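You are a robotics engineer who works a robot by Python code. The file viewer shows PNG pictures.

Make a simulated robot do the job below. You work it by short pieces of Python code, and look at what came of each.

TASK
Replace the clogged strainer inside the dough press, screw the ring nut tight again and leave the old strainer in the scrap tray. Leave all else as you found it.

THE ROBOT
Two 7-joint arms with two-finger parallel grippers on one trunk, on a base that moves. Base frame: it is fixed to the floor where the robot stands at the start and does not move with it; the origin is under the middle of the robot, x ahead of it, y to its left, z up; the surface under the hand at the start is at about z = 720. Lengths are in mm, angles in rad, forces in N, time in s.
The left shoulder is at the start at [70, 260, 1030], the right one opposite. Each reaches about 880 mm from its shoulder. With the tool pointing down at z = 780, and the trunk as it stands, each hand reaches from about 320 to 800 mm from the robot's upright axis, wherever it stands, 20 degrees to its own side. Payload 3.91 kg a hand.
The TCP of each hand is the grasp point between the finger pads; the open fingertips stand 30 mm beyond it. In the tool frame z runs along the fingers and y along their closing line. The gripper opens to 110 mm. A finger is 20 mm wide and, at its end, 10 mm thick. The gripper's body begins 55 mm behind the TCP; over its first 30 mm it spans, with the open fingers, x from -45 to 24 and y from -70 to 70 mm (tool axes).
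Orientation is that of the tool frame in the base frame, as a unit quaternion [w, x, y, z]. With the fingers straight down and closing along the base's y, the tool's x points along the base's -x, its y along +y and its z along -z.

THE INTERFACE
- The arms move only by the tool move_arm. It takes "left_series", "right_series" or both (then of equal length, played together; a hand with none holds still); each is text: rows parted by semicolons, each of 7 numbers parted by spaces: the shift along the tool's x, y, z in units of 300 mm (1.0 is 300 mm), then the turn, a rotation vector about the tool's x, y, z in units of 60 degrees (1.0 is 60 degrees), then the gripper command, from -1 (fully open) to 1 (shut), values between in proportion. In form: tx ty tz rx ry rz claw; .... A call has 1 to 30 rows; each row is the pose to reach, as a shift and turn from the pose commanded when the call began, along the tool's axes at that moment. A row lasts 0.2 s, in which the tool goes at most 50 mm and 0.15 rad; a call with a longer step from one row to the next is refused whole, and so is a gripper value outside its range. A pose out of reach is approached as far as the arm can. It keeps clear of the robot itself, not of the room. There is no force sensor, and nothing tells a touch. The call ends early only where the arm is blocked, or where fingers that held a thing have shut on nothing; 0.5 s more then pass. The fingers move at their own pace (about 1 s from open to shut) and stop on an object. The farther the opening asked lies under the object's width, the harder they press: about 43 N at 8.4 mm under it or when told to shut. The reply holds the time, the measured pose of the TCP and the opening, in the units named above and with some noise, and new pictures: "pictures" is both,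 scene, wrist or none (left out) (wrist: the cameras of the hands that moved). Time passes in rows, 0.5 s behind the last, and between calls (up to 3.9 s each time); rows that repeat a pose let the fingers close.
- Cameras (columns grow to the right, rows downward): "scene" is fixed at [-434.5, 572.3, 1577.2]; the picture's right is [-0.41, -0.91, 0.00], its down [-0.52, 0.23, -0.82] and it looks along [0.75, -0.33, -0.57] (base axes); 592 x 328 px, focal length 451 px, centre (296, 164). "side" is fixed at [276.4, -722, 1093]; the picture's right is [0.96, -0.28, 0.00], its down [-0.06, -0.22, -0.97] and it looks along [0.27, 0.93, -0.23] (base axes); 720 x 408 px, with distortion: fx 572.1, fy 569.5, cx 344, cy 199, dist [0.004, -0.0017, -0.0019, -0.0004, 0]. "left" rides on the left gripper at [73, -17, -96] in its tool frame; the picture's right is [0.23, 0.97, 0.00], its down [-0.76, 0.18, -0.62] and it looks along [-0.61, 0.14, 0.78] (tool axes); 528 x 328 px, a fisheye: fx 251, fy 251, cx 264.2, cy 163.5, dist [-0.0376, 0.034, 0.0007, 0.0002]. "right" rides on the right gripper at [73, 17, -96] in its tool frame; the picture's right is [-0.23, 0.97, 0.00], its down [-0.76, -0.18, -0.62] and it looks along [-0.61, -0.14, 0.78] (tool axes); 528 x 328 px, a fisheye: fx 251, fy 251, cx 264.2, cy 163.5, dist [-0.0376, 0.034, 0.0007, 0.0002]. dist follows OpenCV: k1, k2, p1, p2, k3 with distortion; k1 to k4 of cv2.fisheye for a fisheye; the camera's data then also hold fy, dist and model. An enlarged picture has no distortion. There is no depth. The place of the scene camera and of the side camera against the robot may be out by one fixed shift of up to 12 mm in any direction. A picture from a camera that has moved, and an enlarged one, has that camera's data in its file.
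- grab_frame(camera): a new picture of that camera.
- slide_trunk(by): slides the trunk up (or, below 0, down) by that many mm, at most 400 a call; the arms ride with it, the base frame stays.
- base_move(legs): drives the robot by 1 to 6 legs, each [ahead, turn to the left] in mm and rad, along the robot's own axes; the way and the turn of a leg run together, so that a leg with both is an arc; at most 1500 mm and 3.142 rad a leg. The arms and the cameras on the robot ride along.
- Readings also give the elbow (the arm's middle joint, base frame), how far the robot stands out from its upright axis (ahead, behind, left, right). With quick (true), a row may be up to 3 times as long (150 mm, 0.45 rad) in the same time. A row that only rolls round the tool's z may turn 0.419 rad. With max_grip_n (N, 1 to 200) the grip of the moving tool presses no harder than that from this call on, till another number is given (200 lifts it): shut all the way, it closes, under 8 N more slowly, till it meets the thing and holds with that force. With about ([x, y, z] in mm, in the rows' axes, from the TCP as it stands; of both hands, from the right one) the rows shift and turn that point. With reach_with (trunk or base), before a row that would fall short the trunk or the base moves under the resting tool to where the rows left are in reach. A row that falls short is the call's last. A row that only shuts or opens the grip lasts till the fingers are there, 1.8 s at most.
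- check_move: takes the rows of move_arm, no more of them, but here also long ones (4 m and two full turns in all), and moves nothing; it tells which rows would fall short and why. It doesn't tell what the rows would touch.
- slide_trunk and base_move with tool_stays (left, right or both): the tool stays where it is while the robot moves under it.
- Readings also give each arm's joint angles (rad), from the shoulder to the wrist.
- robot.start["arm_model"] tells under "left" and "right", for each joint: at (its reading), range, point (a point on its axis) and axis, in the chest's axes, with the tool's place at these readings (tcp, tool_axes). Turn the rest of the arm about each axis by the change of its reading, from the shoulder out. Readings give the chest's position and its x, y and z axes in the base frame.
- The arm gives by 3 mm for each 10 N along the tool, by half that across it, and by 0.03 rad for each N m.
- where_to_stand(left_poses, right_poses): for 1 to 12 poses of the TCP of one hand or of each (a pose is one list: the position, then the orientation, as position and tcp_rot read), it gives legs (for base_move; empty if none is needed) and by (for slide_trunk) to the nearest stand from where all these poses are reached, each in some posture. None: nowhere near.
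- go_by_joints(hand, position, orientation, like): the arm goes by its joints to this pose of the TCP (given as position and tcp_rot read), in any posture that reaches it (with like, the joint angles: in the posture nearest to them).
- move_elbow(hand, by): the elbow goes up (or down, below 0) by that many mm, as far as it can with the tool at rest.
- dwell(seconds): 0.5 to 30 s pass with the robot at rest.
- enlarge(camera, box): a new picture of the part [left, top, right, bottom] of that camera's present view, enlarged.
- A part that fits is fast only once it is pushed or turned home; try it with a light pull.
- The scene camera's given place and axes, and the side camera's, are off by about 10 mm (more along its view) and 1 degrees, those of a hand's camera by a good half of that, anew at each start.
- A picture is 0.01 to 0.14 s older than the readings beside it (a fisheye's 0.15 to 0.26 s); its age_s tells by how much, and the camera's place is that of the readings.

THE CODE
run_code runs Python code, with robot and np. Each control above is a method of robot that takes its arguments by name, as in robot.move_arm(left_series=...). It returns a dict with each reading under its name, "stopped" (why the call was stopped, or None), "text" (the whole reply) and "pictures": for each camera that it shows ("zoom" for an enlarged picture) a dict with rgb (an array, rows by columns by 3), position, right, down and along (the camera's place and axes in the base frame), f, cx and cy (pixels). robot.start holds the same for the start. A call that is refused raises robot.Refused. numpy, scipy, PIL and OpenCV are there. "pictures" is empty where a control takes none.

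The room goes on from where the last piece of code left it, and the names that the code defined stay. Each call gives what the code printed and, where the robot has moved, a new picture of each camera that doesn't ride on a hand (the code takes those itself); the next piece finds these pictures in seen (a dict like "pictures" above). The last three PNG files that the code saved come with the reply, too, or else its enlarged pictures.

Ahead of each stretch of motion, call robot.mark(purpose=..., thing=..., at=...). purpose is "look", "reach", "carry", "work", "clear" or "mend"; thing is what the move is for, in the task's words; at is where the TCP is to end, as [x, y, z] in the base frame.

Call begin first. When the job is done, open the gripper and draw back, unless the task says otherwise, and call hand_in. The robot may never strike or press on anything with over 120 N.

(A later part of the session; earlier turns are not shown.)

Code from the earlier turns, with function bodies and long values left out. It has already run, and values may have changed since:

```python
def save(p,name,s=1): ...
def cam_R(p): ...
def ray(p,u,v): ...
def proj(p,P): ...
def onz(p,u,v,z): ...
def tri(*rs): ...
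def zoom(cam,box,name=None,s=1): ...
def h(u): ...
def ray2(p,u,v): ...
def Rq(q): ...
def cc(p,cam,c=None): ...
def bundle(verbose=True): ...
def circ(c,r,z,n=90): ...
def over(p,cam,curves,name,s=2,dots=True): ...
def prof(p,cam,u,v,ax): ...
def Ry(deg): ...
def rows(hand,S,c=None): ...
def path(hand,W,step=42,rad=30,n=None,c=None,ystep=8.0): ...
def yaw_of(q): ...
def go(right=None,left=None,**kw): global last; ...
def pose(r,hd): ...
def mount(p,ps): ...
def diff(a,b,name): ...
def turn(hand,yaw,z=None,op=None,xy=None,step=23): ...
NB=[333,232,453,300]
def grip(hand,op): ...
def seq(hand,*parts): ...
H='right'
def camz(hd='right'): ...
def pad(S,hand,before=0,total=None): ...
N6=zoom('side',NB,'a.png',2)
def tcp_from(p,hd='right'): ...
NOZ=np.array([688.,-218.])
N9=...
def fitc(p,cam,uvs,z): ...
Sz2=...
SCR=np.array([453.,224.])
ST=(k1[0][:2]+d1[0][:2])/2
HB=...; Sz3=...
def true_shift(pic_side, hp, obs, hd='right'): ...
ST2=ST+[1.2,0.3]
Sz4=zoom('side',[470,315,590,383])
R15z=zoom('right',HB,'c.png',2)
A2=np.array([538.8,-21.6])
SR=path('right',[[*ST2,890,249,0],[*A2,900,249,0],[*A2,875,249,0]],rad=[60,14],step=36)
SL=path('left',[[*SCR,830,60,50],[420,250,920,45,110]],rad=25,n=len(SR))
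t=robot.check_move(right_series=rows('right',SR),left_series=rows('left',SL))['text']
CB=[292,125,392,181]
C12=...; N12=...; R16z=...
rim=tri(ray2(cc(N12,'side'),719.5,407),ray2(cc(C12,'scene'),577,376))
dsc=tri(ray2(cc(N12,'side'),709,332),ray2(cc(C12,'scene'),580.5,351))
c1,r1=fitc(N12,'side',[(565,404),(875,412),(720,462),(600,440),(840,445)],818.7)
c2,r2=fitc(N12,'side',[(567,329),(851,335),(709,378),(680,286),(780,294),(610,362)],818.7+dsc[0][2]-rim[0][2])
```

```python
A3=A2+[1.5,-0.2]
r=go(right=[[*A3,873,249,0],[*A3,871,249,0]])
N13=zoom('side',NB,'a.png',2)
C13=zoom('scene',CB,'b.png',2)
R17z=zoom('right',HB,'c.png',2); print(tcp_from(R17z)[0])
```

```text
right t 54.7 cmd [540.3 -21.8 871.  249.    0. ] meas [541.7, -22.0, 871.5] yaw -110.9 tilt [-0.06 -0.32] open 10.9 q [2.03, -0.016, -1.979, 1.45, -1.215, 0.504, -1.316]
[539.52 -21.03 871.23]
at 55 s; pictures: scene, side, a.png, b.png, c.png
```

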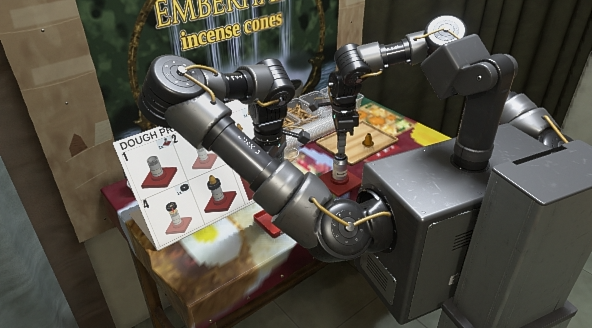

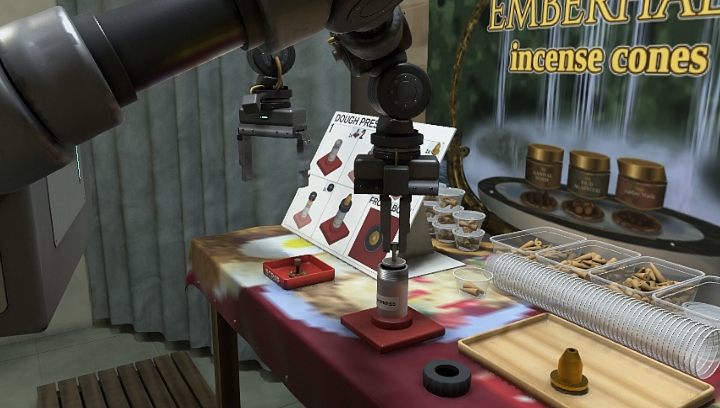

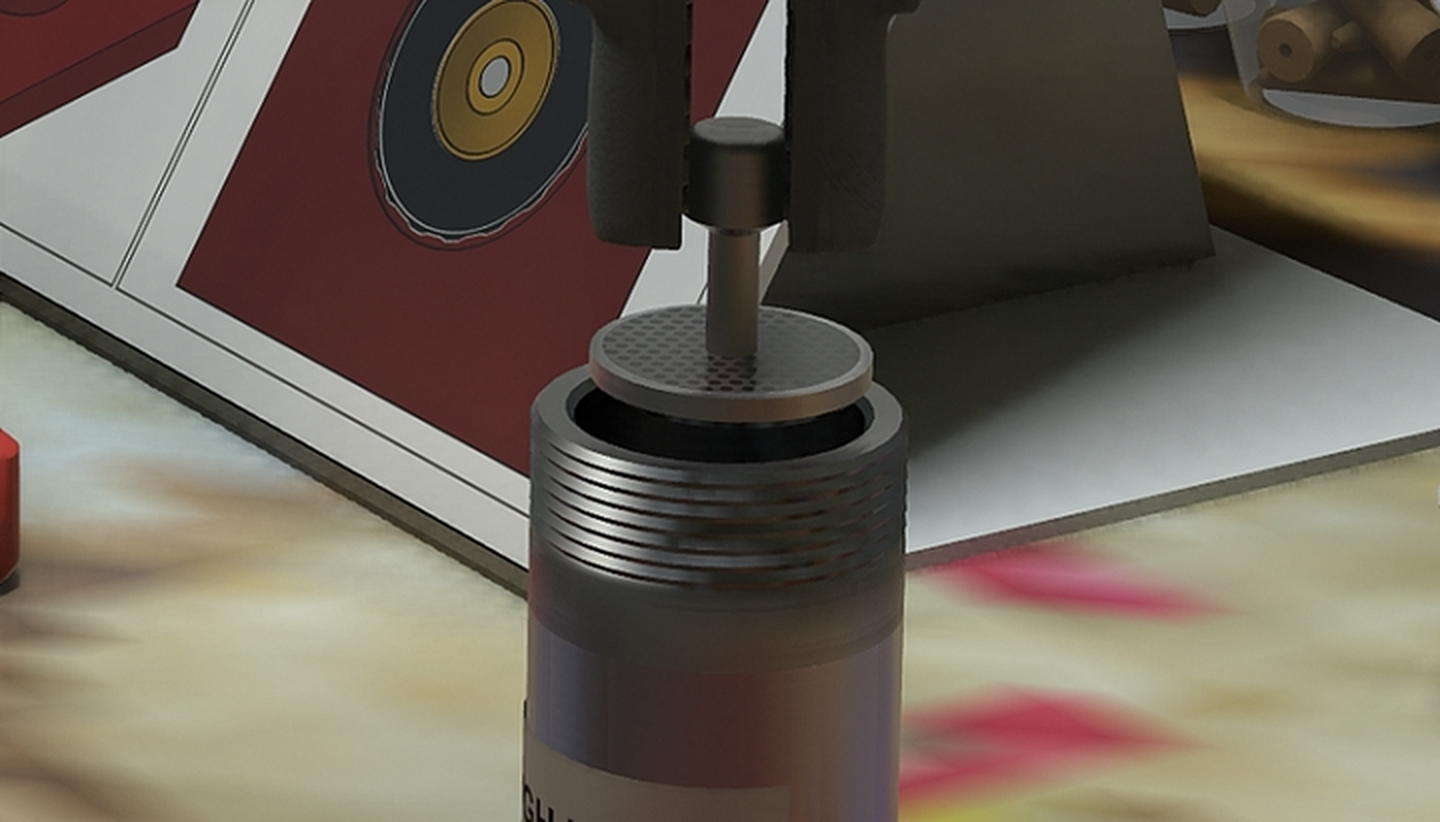

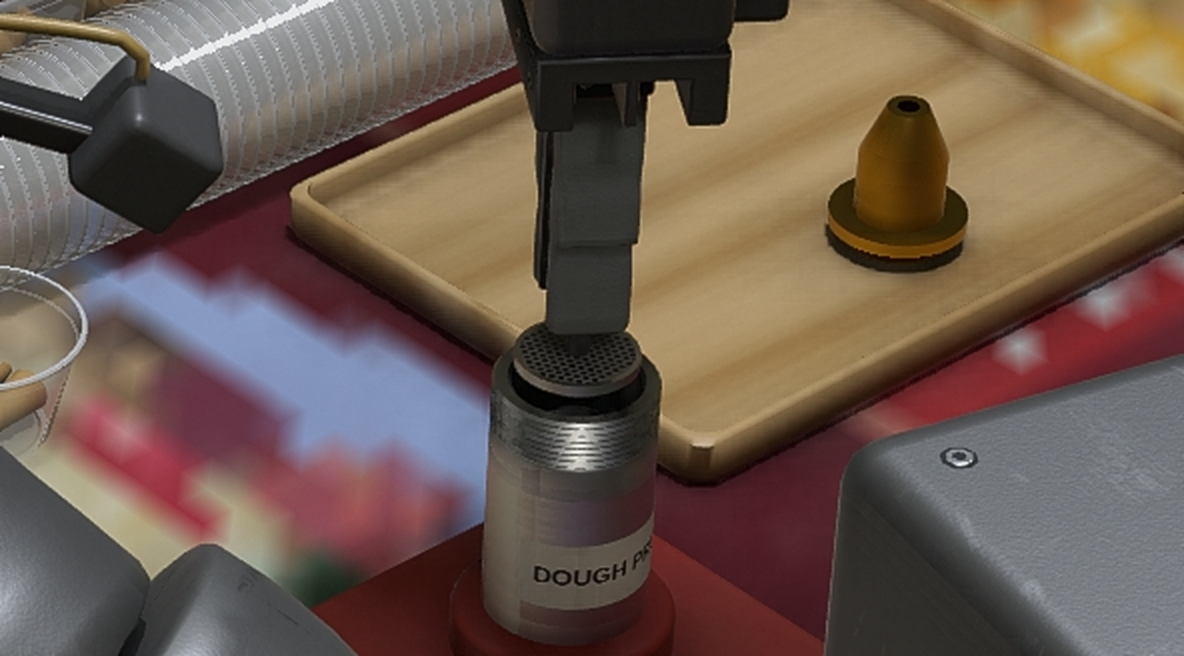

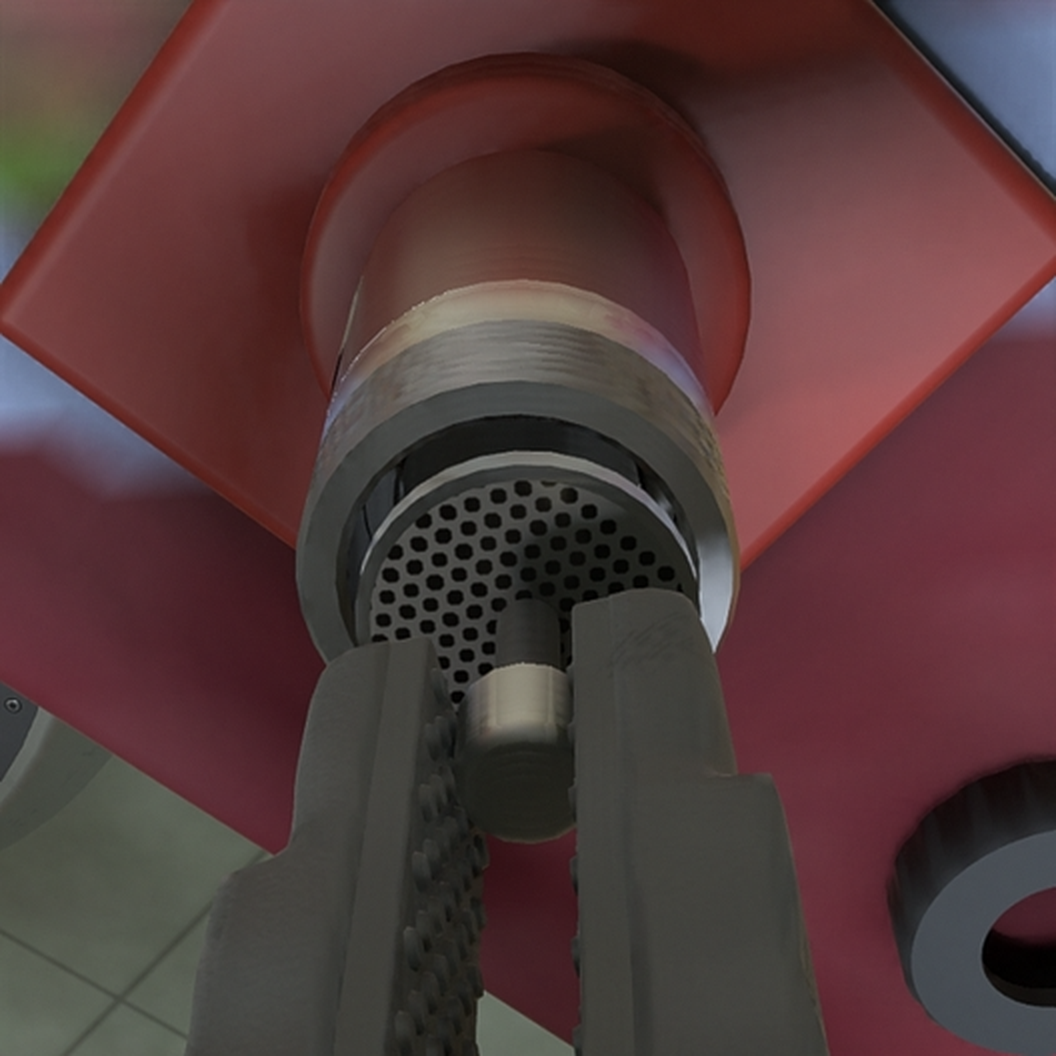

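```python
A4=A3+[-0.8,0.3]
r=go(right=[[*A4,869,249,0],[*A4,866,249,0]])
N14=zoom('side',NB,'a.png',2)
C14=zoom('scene',CB,'b.png',2)
R18z=zoom('right',HB,'c.png',2); print(tcp_from(R18z)[0])
```

```text
right t 55.5 cmd [539.5 -21.5 866.  249.    0. ] meas [539.8, -21.9, 866.0] yaw -110.8 tilt [-0.09 -0.07] open 10.9 q [2.021, -0.014, -1.981, 1.459, -1.211, 0.492, -1.309]
[538.6  -20.72 866.55]
at 56 s; pictures: scene, side, a.png, b.png, c.png
```

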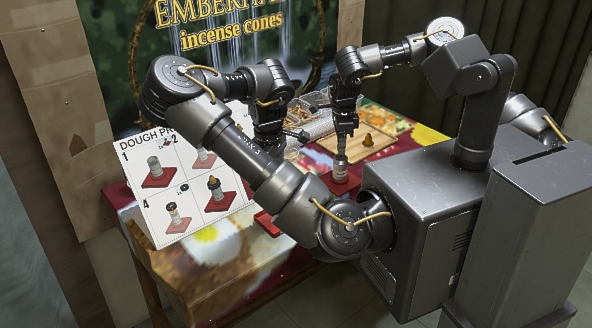

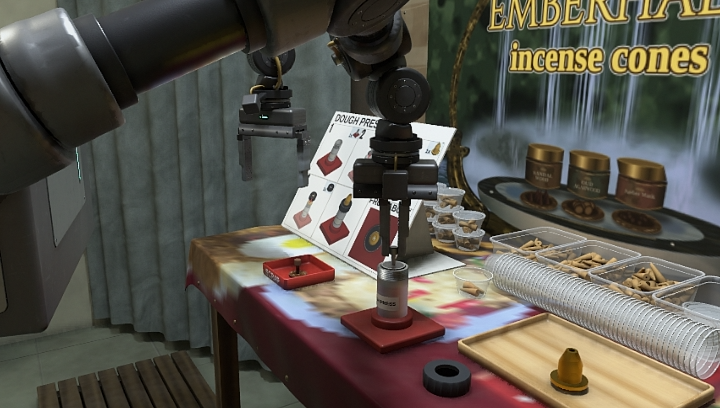

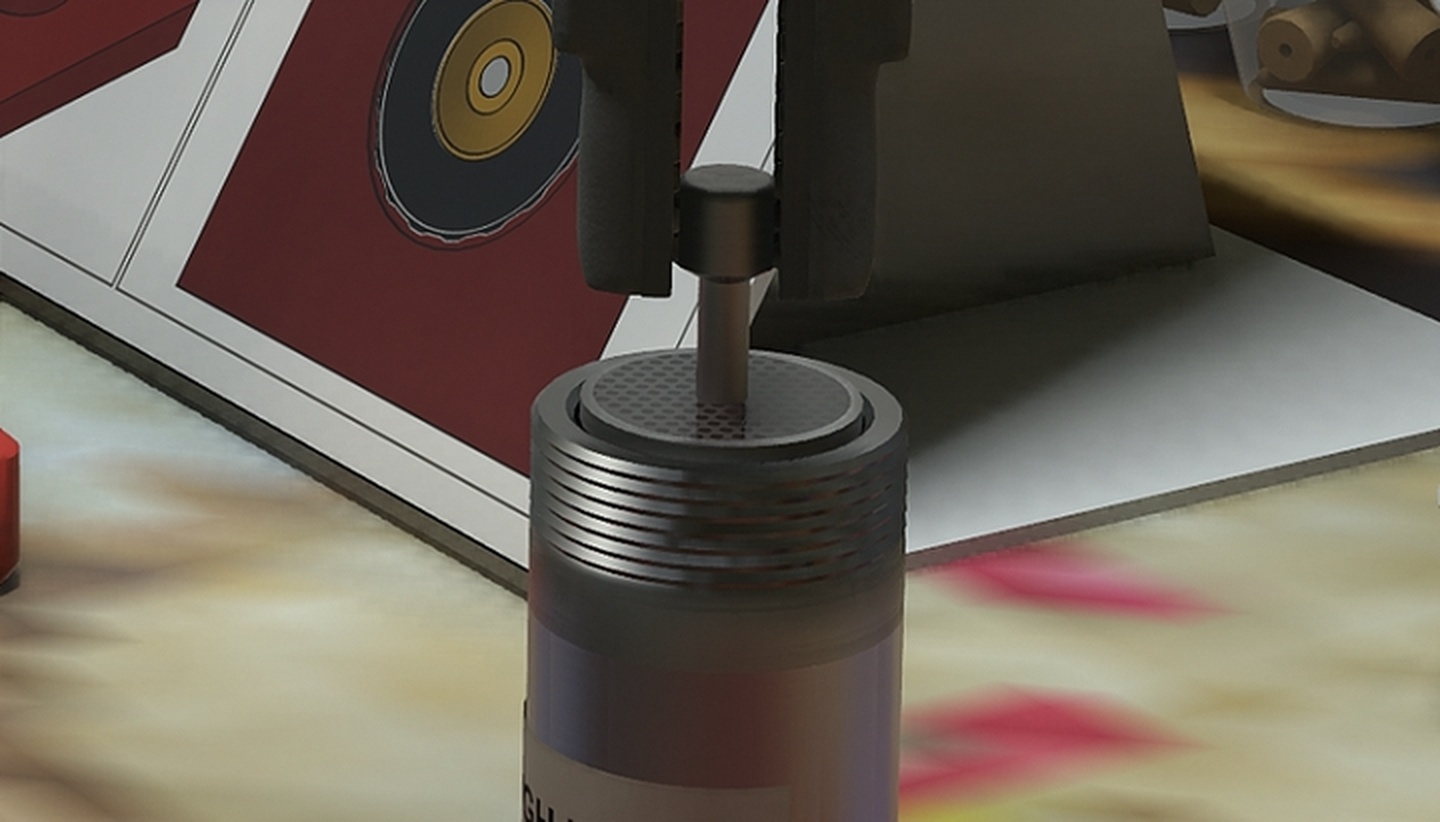

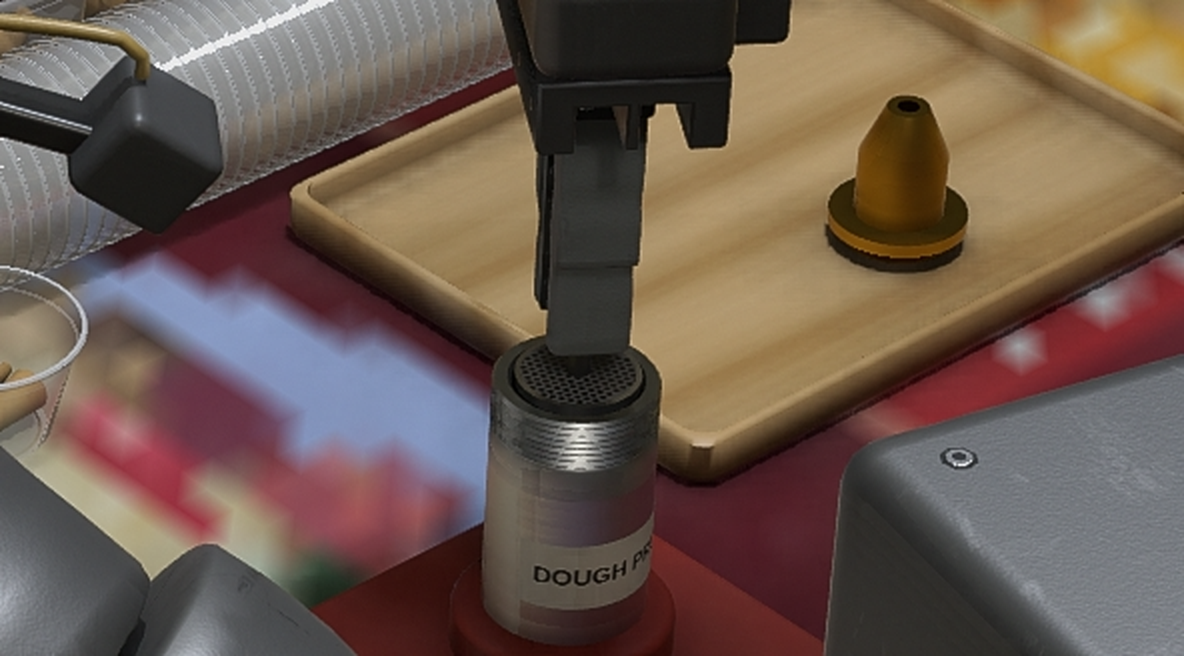

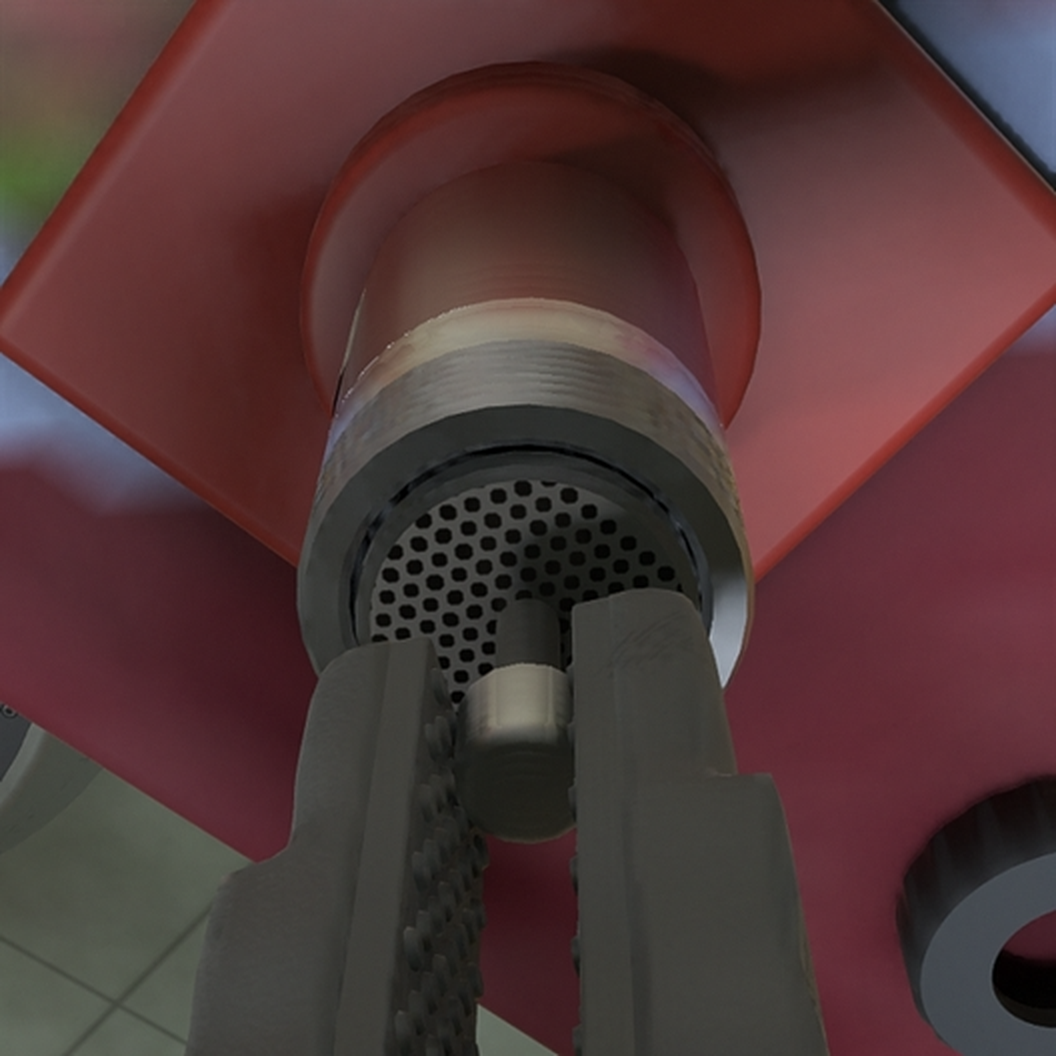

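```python
r=go(right=[[*A4,z,249,0] for z in (862,857,853,851,849.7)])
N15=zoom('side',NB,'a.png',2); diff(N9,N15,'b.png')
R19z=zoom('right',HB,'c.png',2); print(tcp_from(R19z)[0])
```

```text
right t 56.7 cmd [539.5 -21.5 849.7 249.    0. ] meas [538.7, -21.7, 850.4] yaw -110.9 tilt [ 0.13 -0.19] open 10.9 q [1.993, -0.016, -1.988, 1.466, -1.197, 0.461, -1.299]
[538.93 -19.56 852.18]
at 57 s; pictures: scene, side, a.png, b.png, c.png
```

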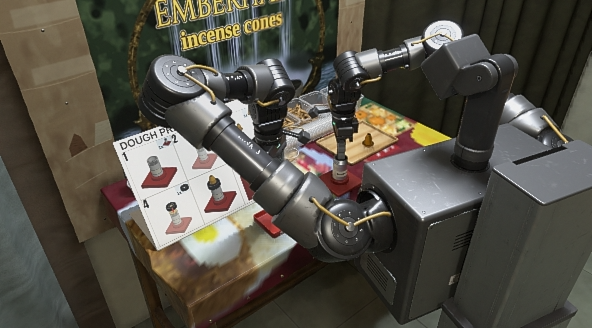

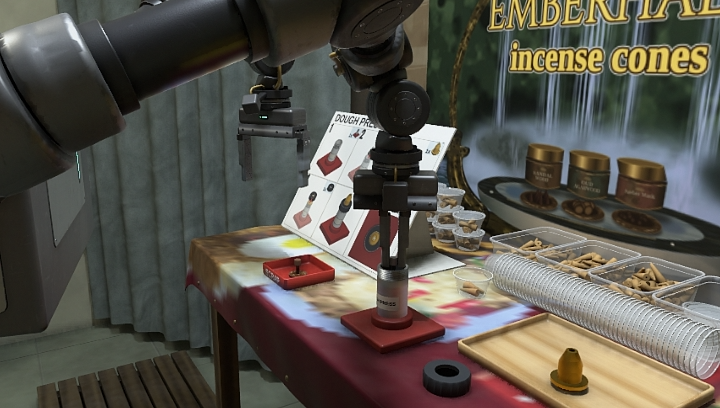

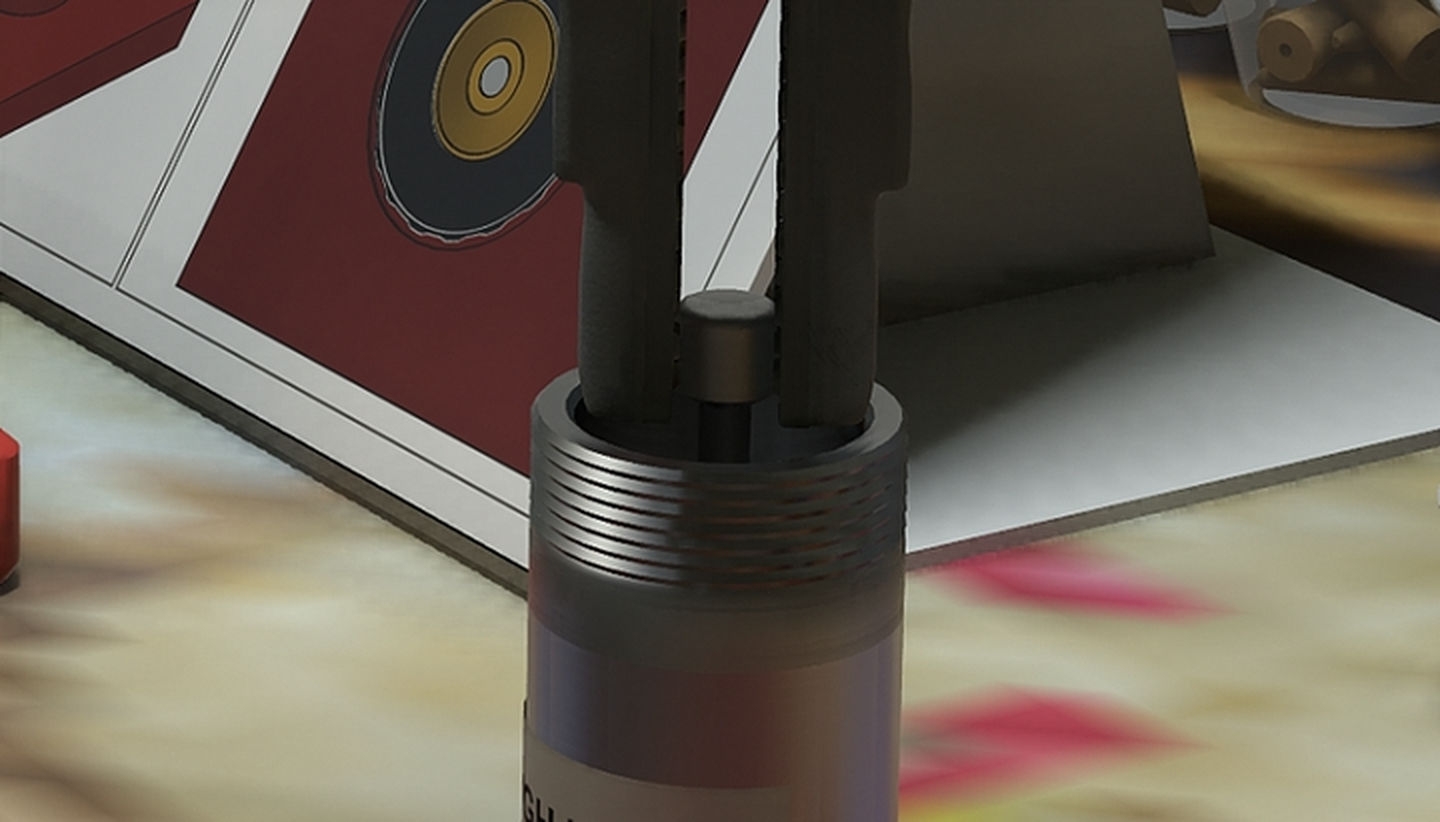

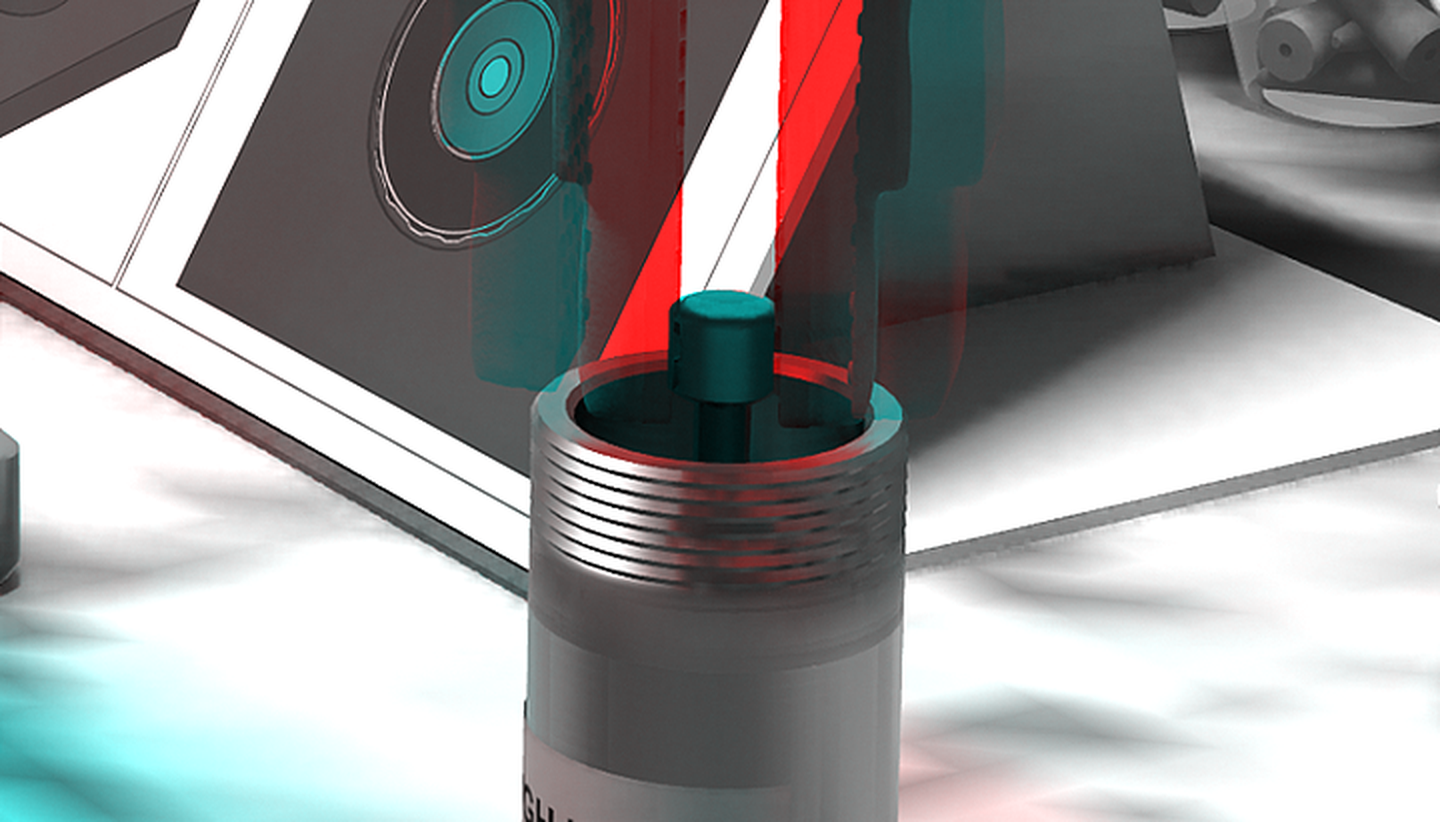

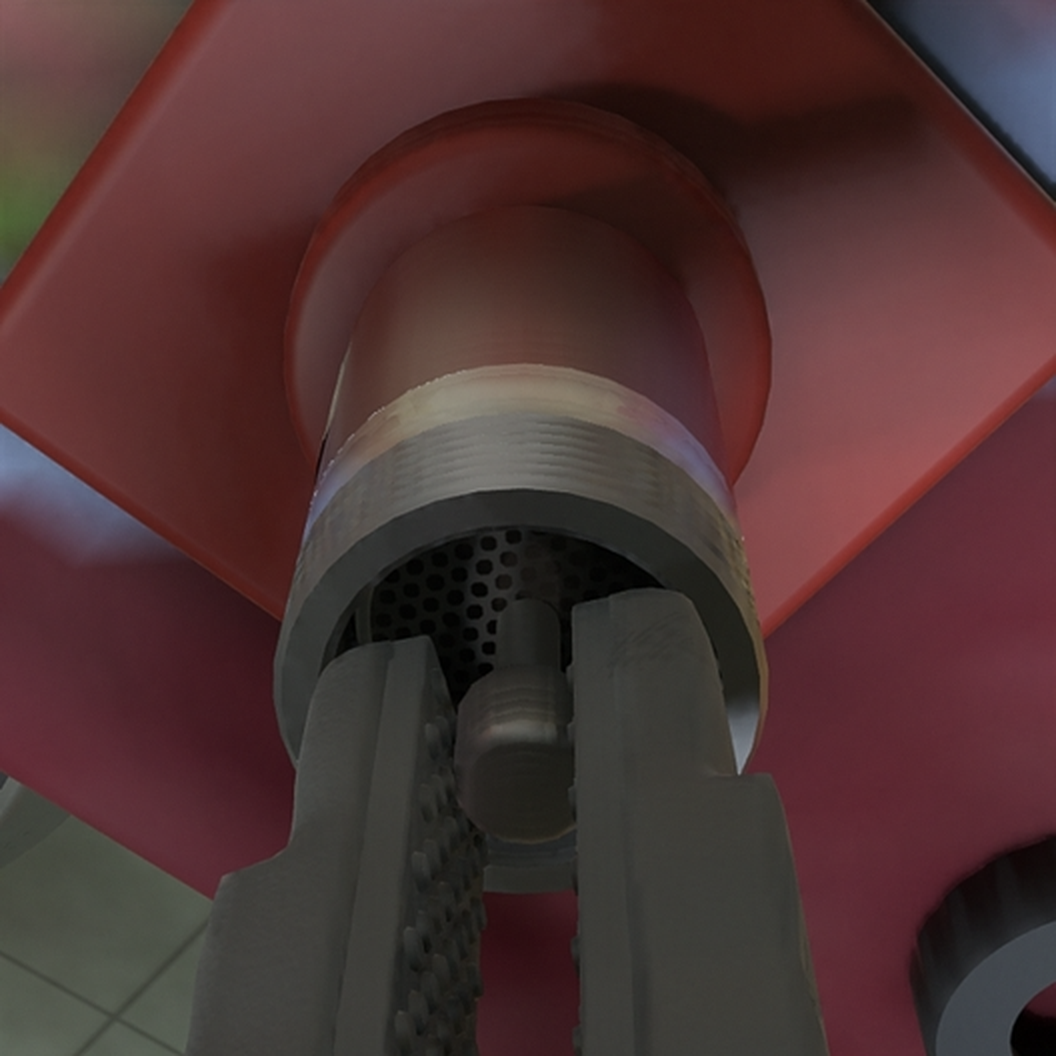

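```python
robot.mark(purpose='clear',thing='new strainer',at=[*A4,851])
r=go(right=[[*A4,850.3,249,30]])
robot.mark(purpose='reach',thing='nozzle',at=[*NOZ,767])
r=go(right=path(H,[[*A4,892,249,34],[*NOZ,860,249,48],[*NOZ,767,249,48]],rad=[18,45],step=40))
N16=zoom('side',NB,'a.png',2)
Sz5=zoom('side',[480,310,640,400]); diff(Sz2,Sz5,'b.png')
R20z=zoom('right',[164,50,364,230],'c.png',2); print(tcp_from(R20z)[0])
```

```text
right t 57.5 cmd [539.5 -21.5 850.3 249.   30. ] meas [539.0, -21.6, 850.6] yaw -110.9 tilt [ 0.22 -0.12] open 29.7 q [1.991, -0.016, -1.986, 1.468, -1.196, 0.457, -1.295]
right t 60.3 cmd [ 688. -218.  767.  249.   48.] meas [687.3, -217.3, 766.8] yaw -111.0 tilt [-0.16  0.03] open 46.7 q [1.744, 0.086, -2.3, 0.757, -1.168, 0.63, -2.037]
[ 686.37 -216.67  765.23]
at 60 s; pictures: scene, side, a.png, b.png, c.png
```

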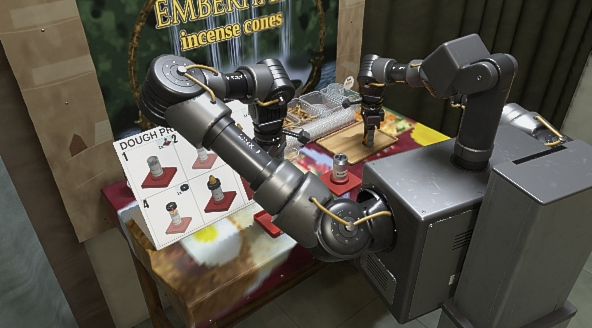

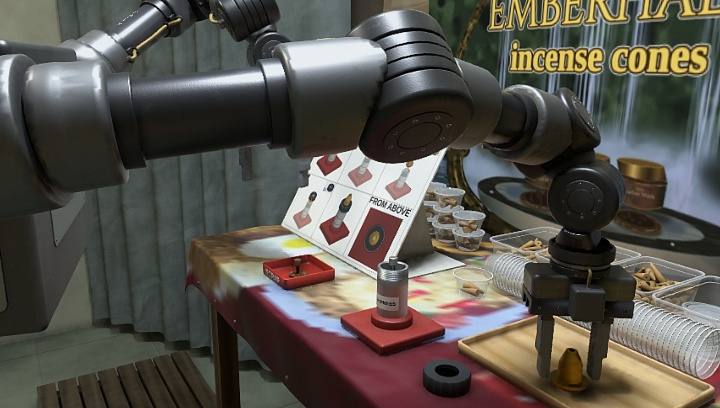

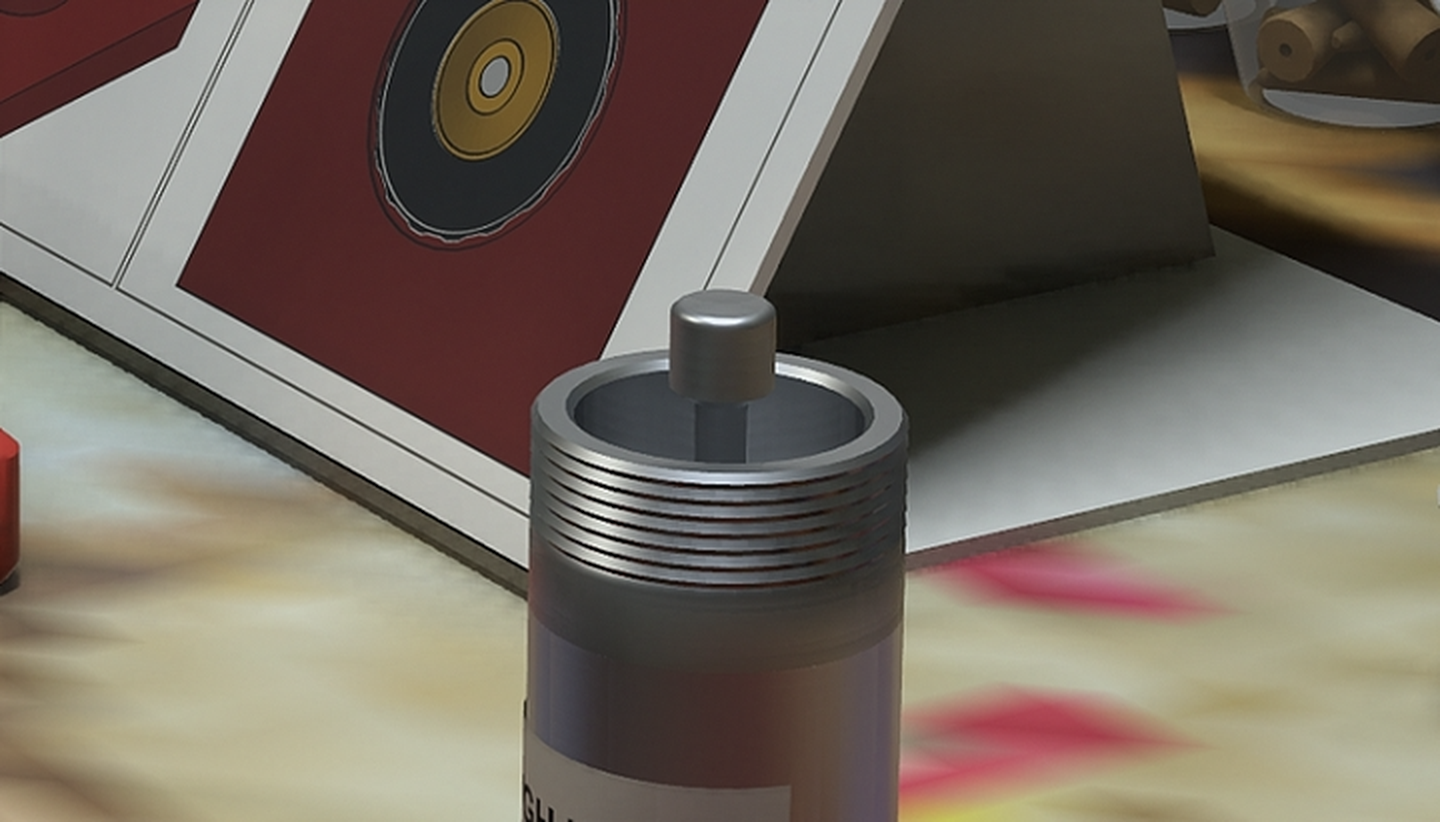

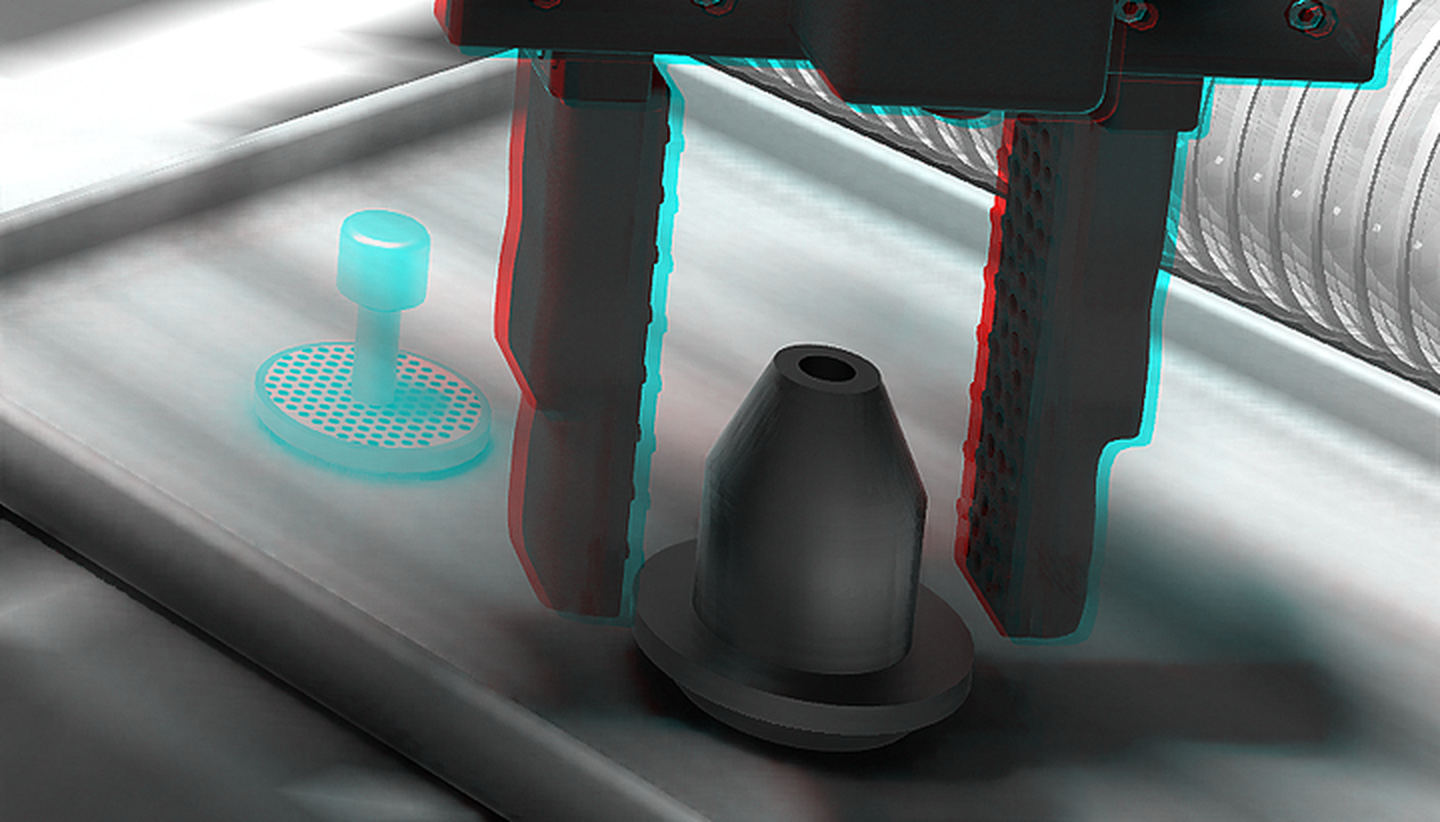

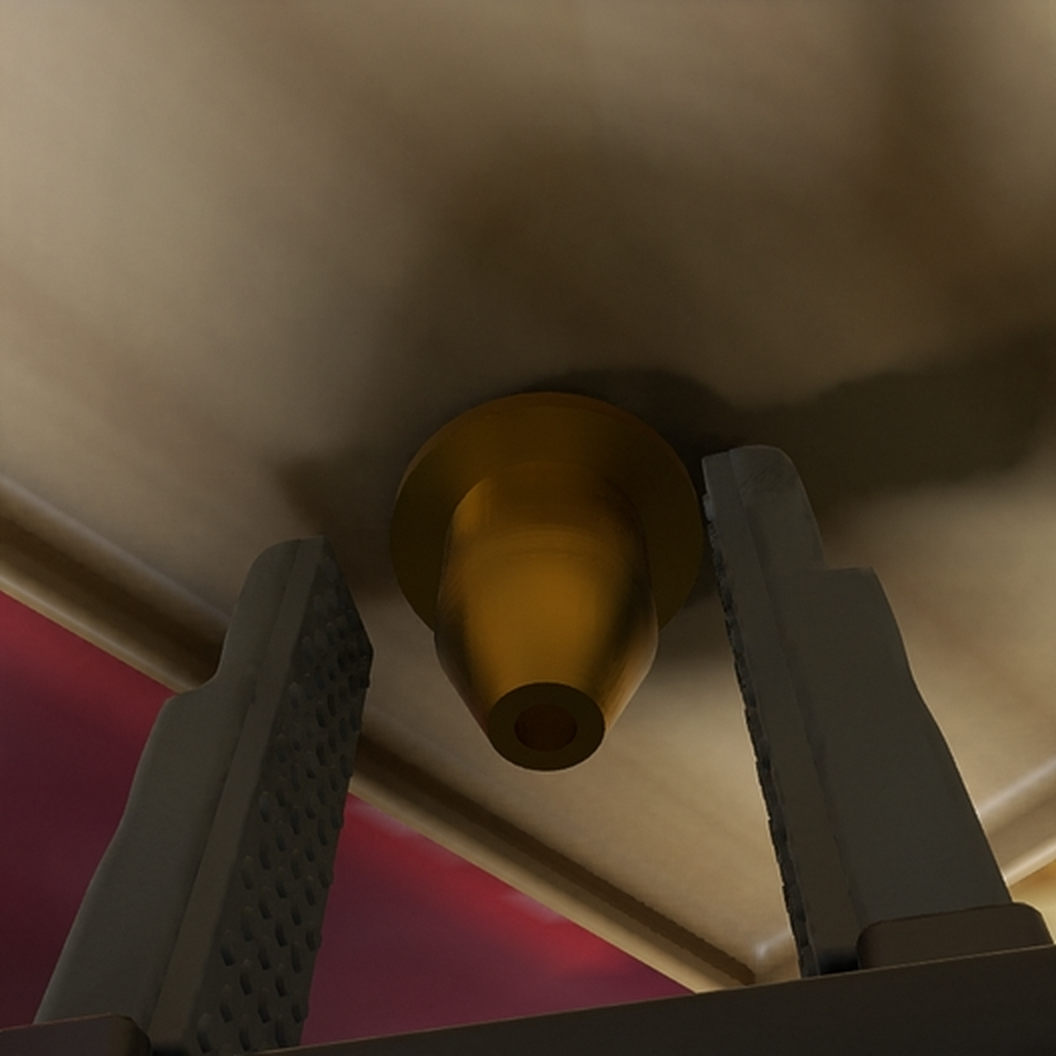

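```python
NZ2=NOZ+[1.2,-1.0]
r=go(right=[[*NZ2,766.5,249,38],[*NZ2,766.5,249,0]])
if 24<r['right_opening']<28:
    A5=np.array([539.4,-21.3])
    robot.mark(purpose='carry',thing='nozzle',at=[*A5,856])
    r=go(right=path(H,[[*NZ2,890,249,0],[*A5,905,249,0],[*A5,867,249,0]],rad=[60,14],step=36))
N17=zoom('side',[333,222,453,290],'a.png',2)
C17=zoom('scene',CB,'b.png',2)
R21z=zoom('right',[164,50,364,230],'c.png',2); print(tcp_from(R21z)[0])
```

```text
right t 61.4 cmd [ 689.2 -219.   766.5  249.     0. ] meas [690.0, -217.8, 766.9] yaw -111.0 tilt [-0.19 -0.13] open 26.1 q [1.74, 0.075, -2.318, 0.735, -1.164, 0.649, -2.046]
right t 64.5 cmd [539.4 -21.3 867.  249.    0. ] meas [539.4, -20.9, 866.1] yaw -110.9 tilt [-0.19 -0.13] open 26.0 q [2.026, -0.016, -1.993, 1.463, -1.194, 0.501, -1.3]
[538.91 -20.73 865.08]
at 64 s; pictures: scene, side, a.png, b.png, c.png
```

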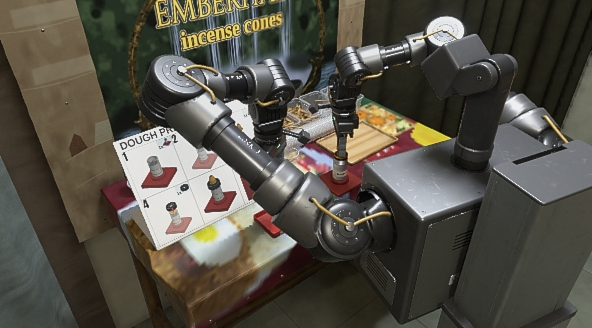

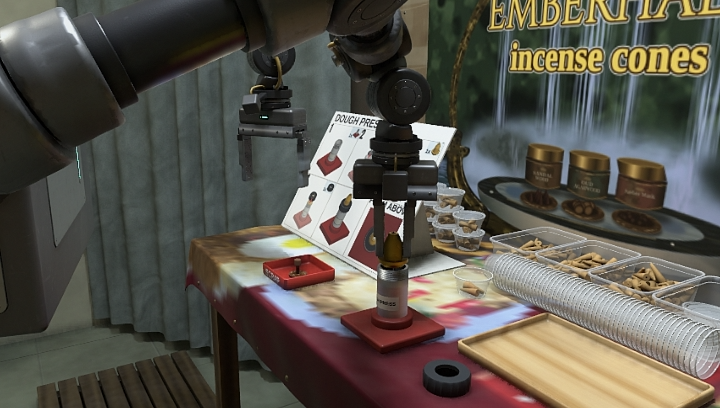

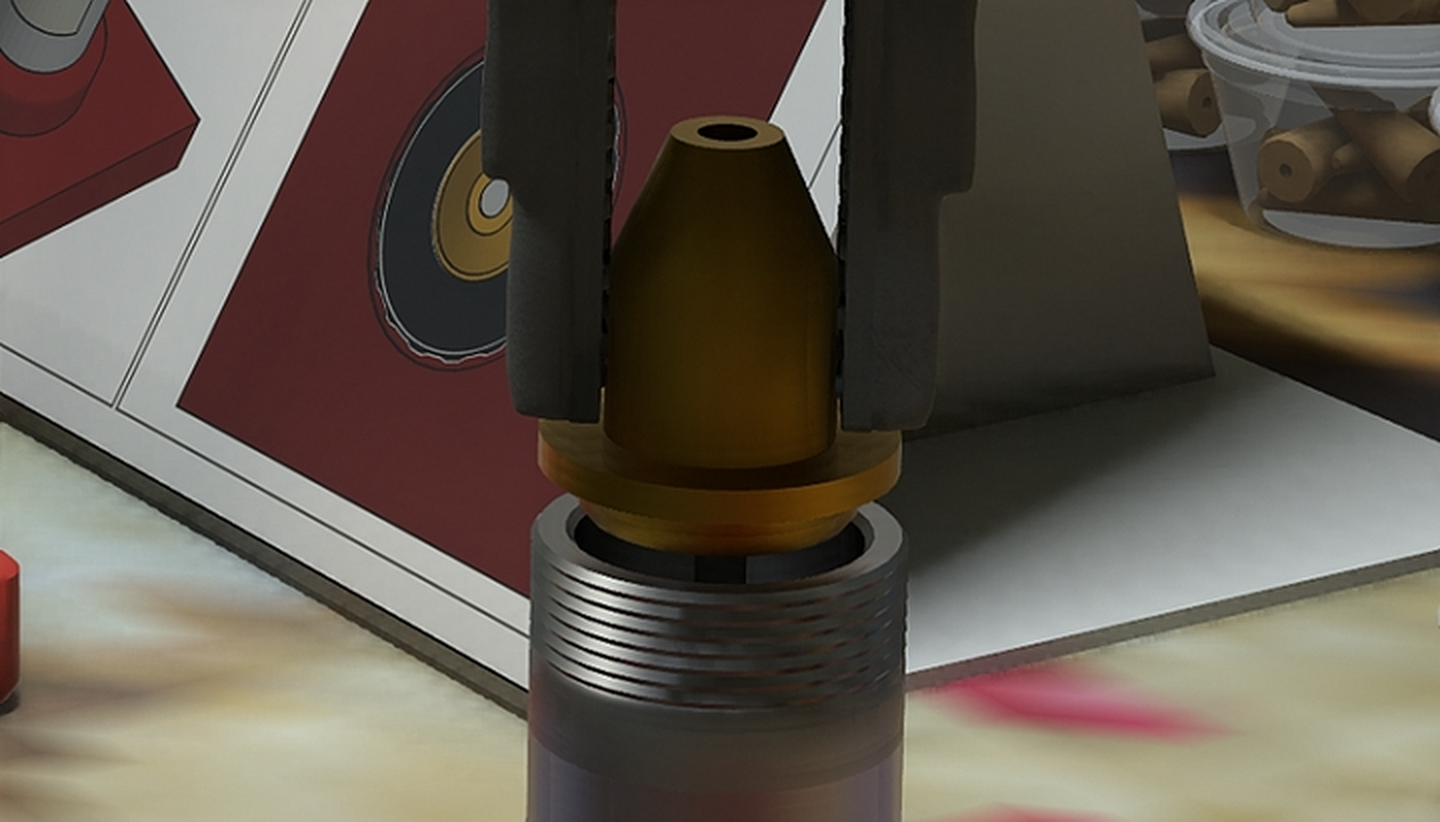

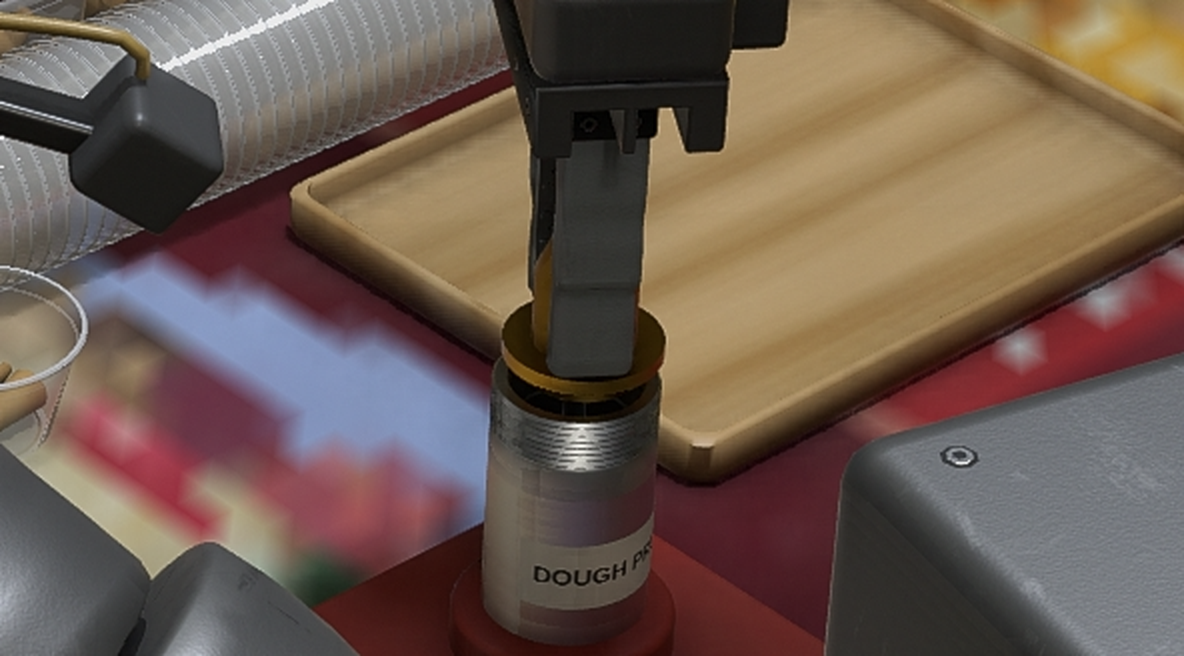

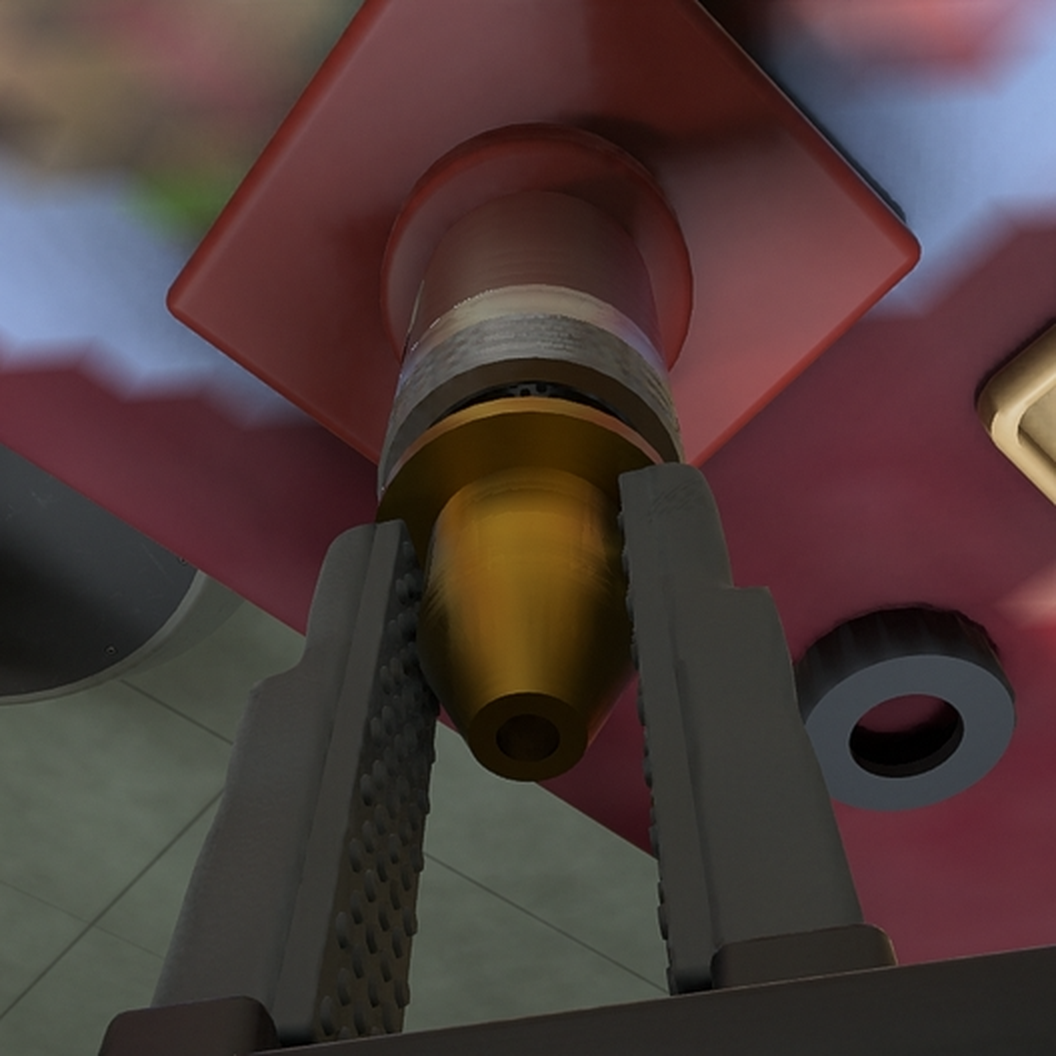

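```python
A6=A5+[0.4,0.9]
r=go(right=[[*A6,z,249,0] for z in (865.5,862.5,859.5,857)])
N18=zoom('side',NB,'a.png',2); diff(N6,N18,'b.png')
R22z=zoom('right',[164,50,364,230],'c.png',2); print(tcp_from(R22z)[0])
```

```text
right t 65.5 cmd [539.8 -20.4 857.  249.    0. ] meas [539.7, -21.2, 857.2] yaw -110.9 tilt [-0.19 -0.13] open 26.0 q [2.011, -0.019, -1.998, 1.461, -1.185, 0.487, -1.299]
[539.29 -19.45 856.34]
at 66 s; pictures: scene, side, a.png, b.png, c.png
```

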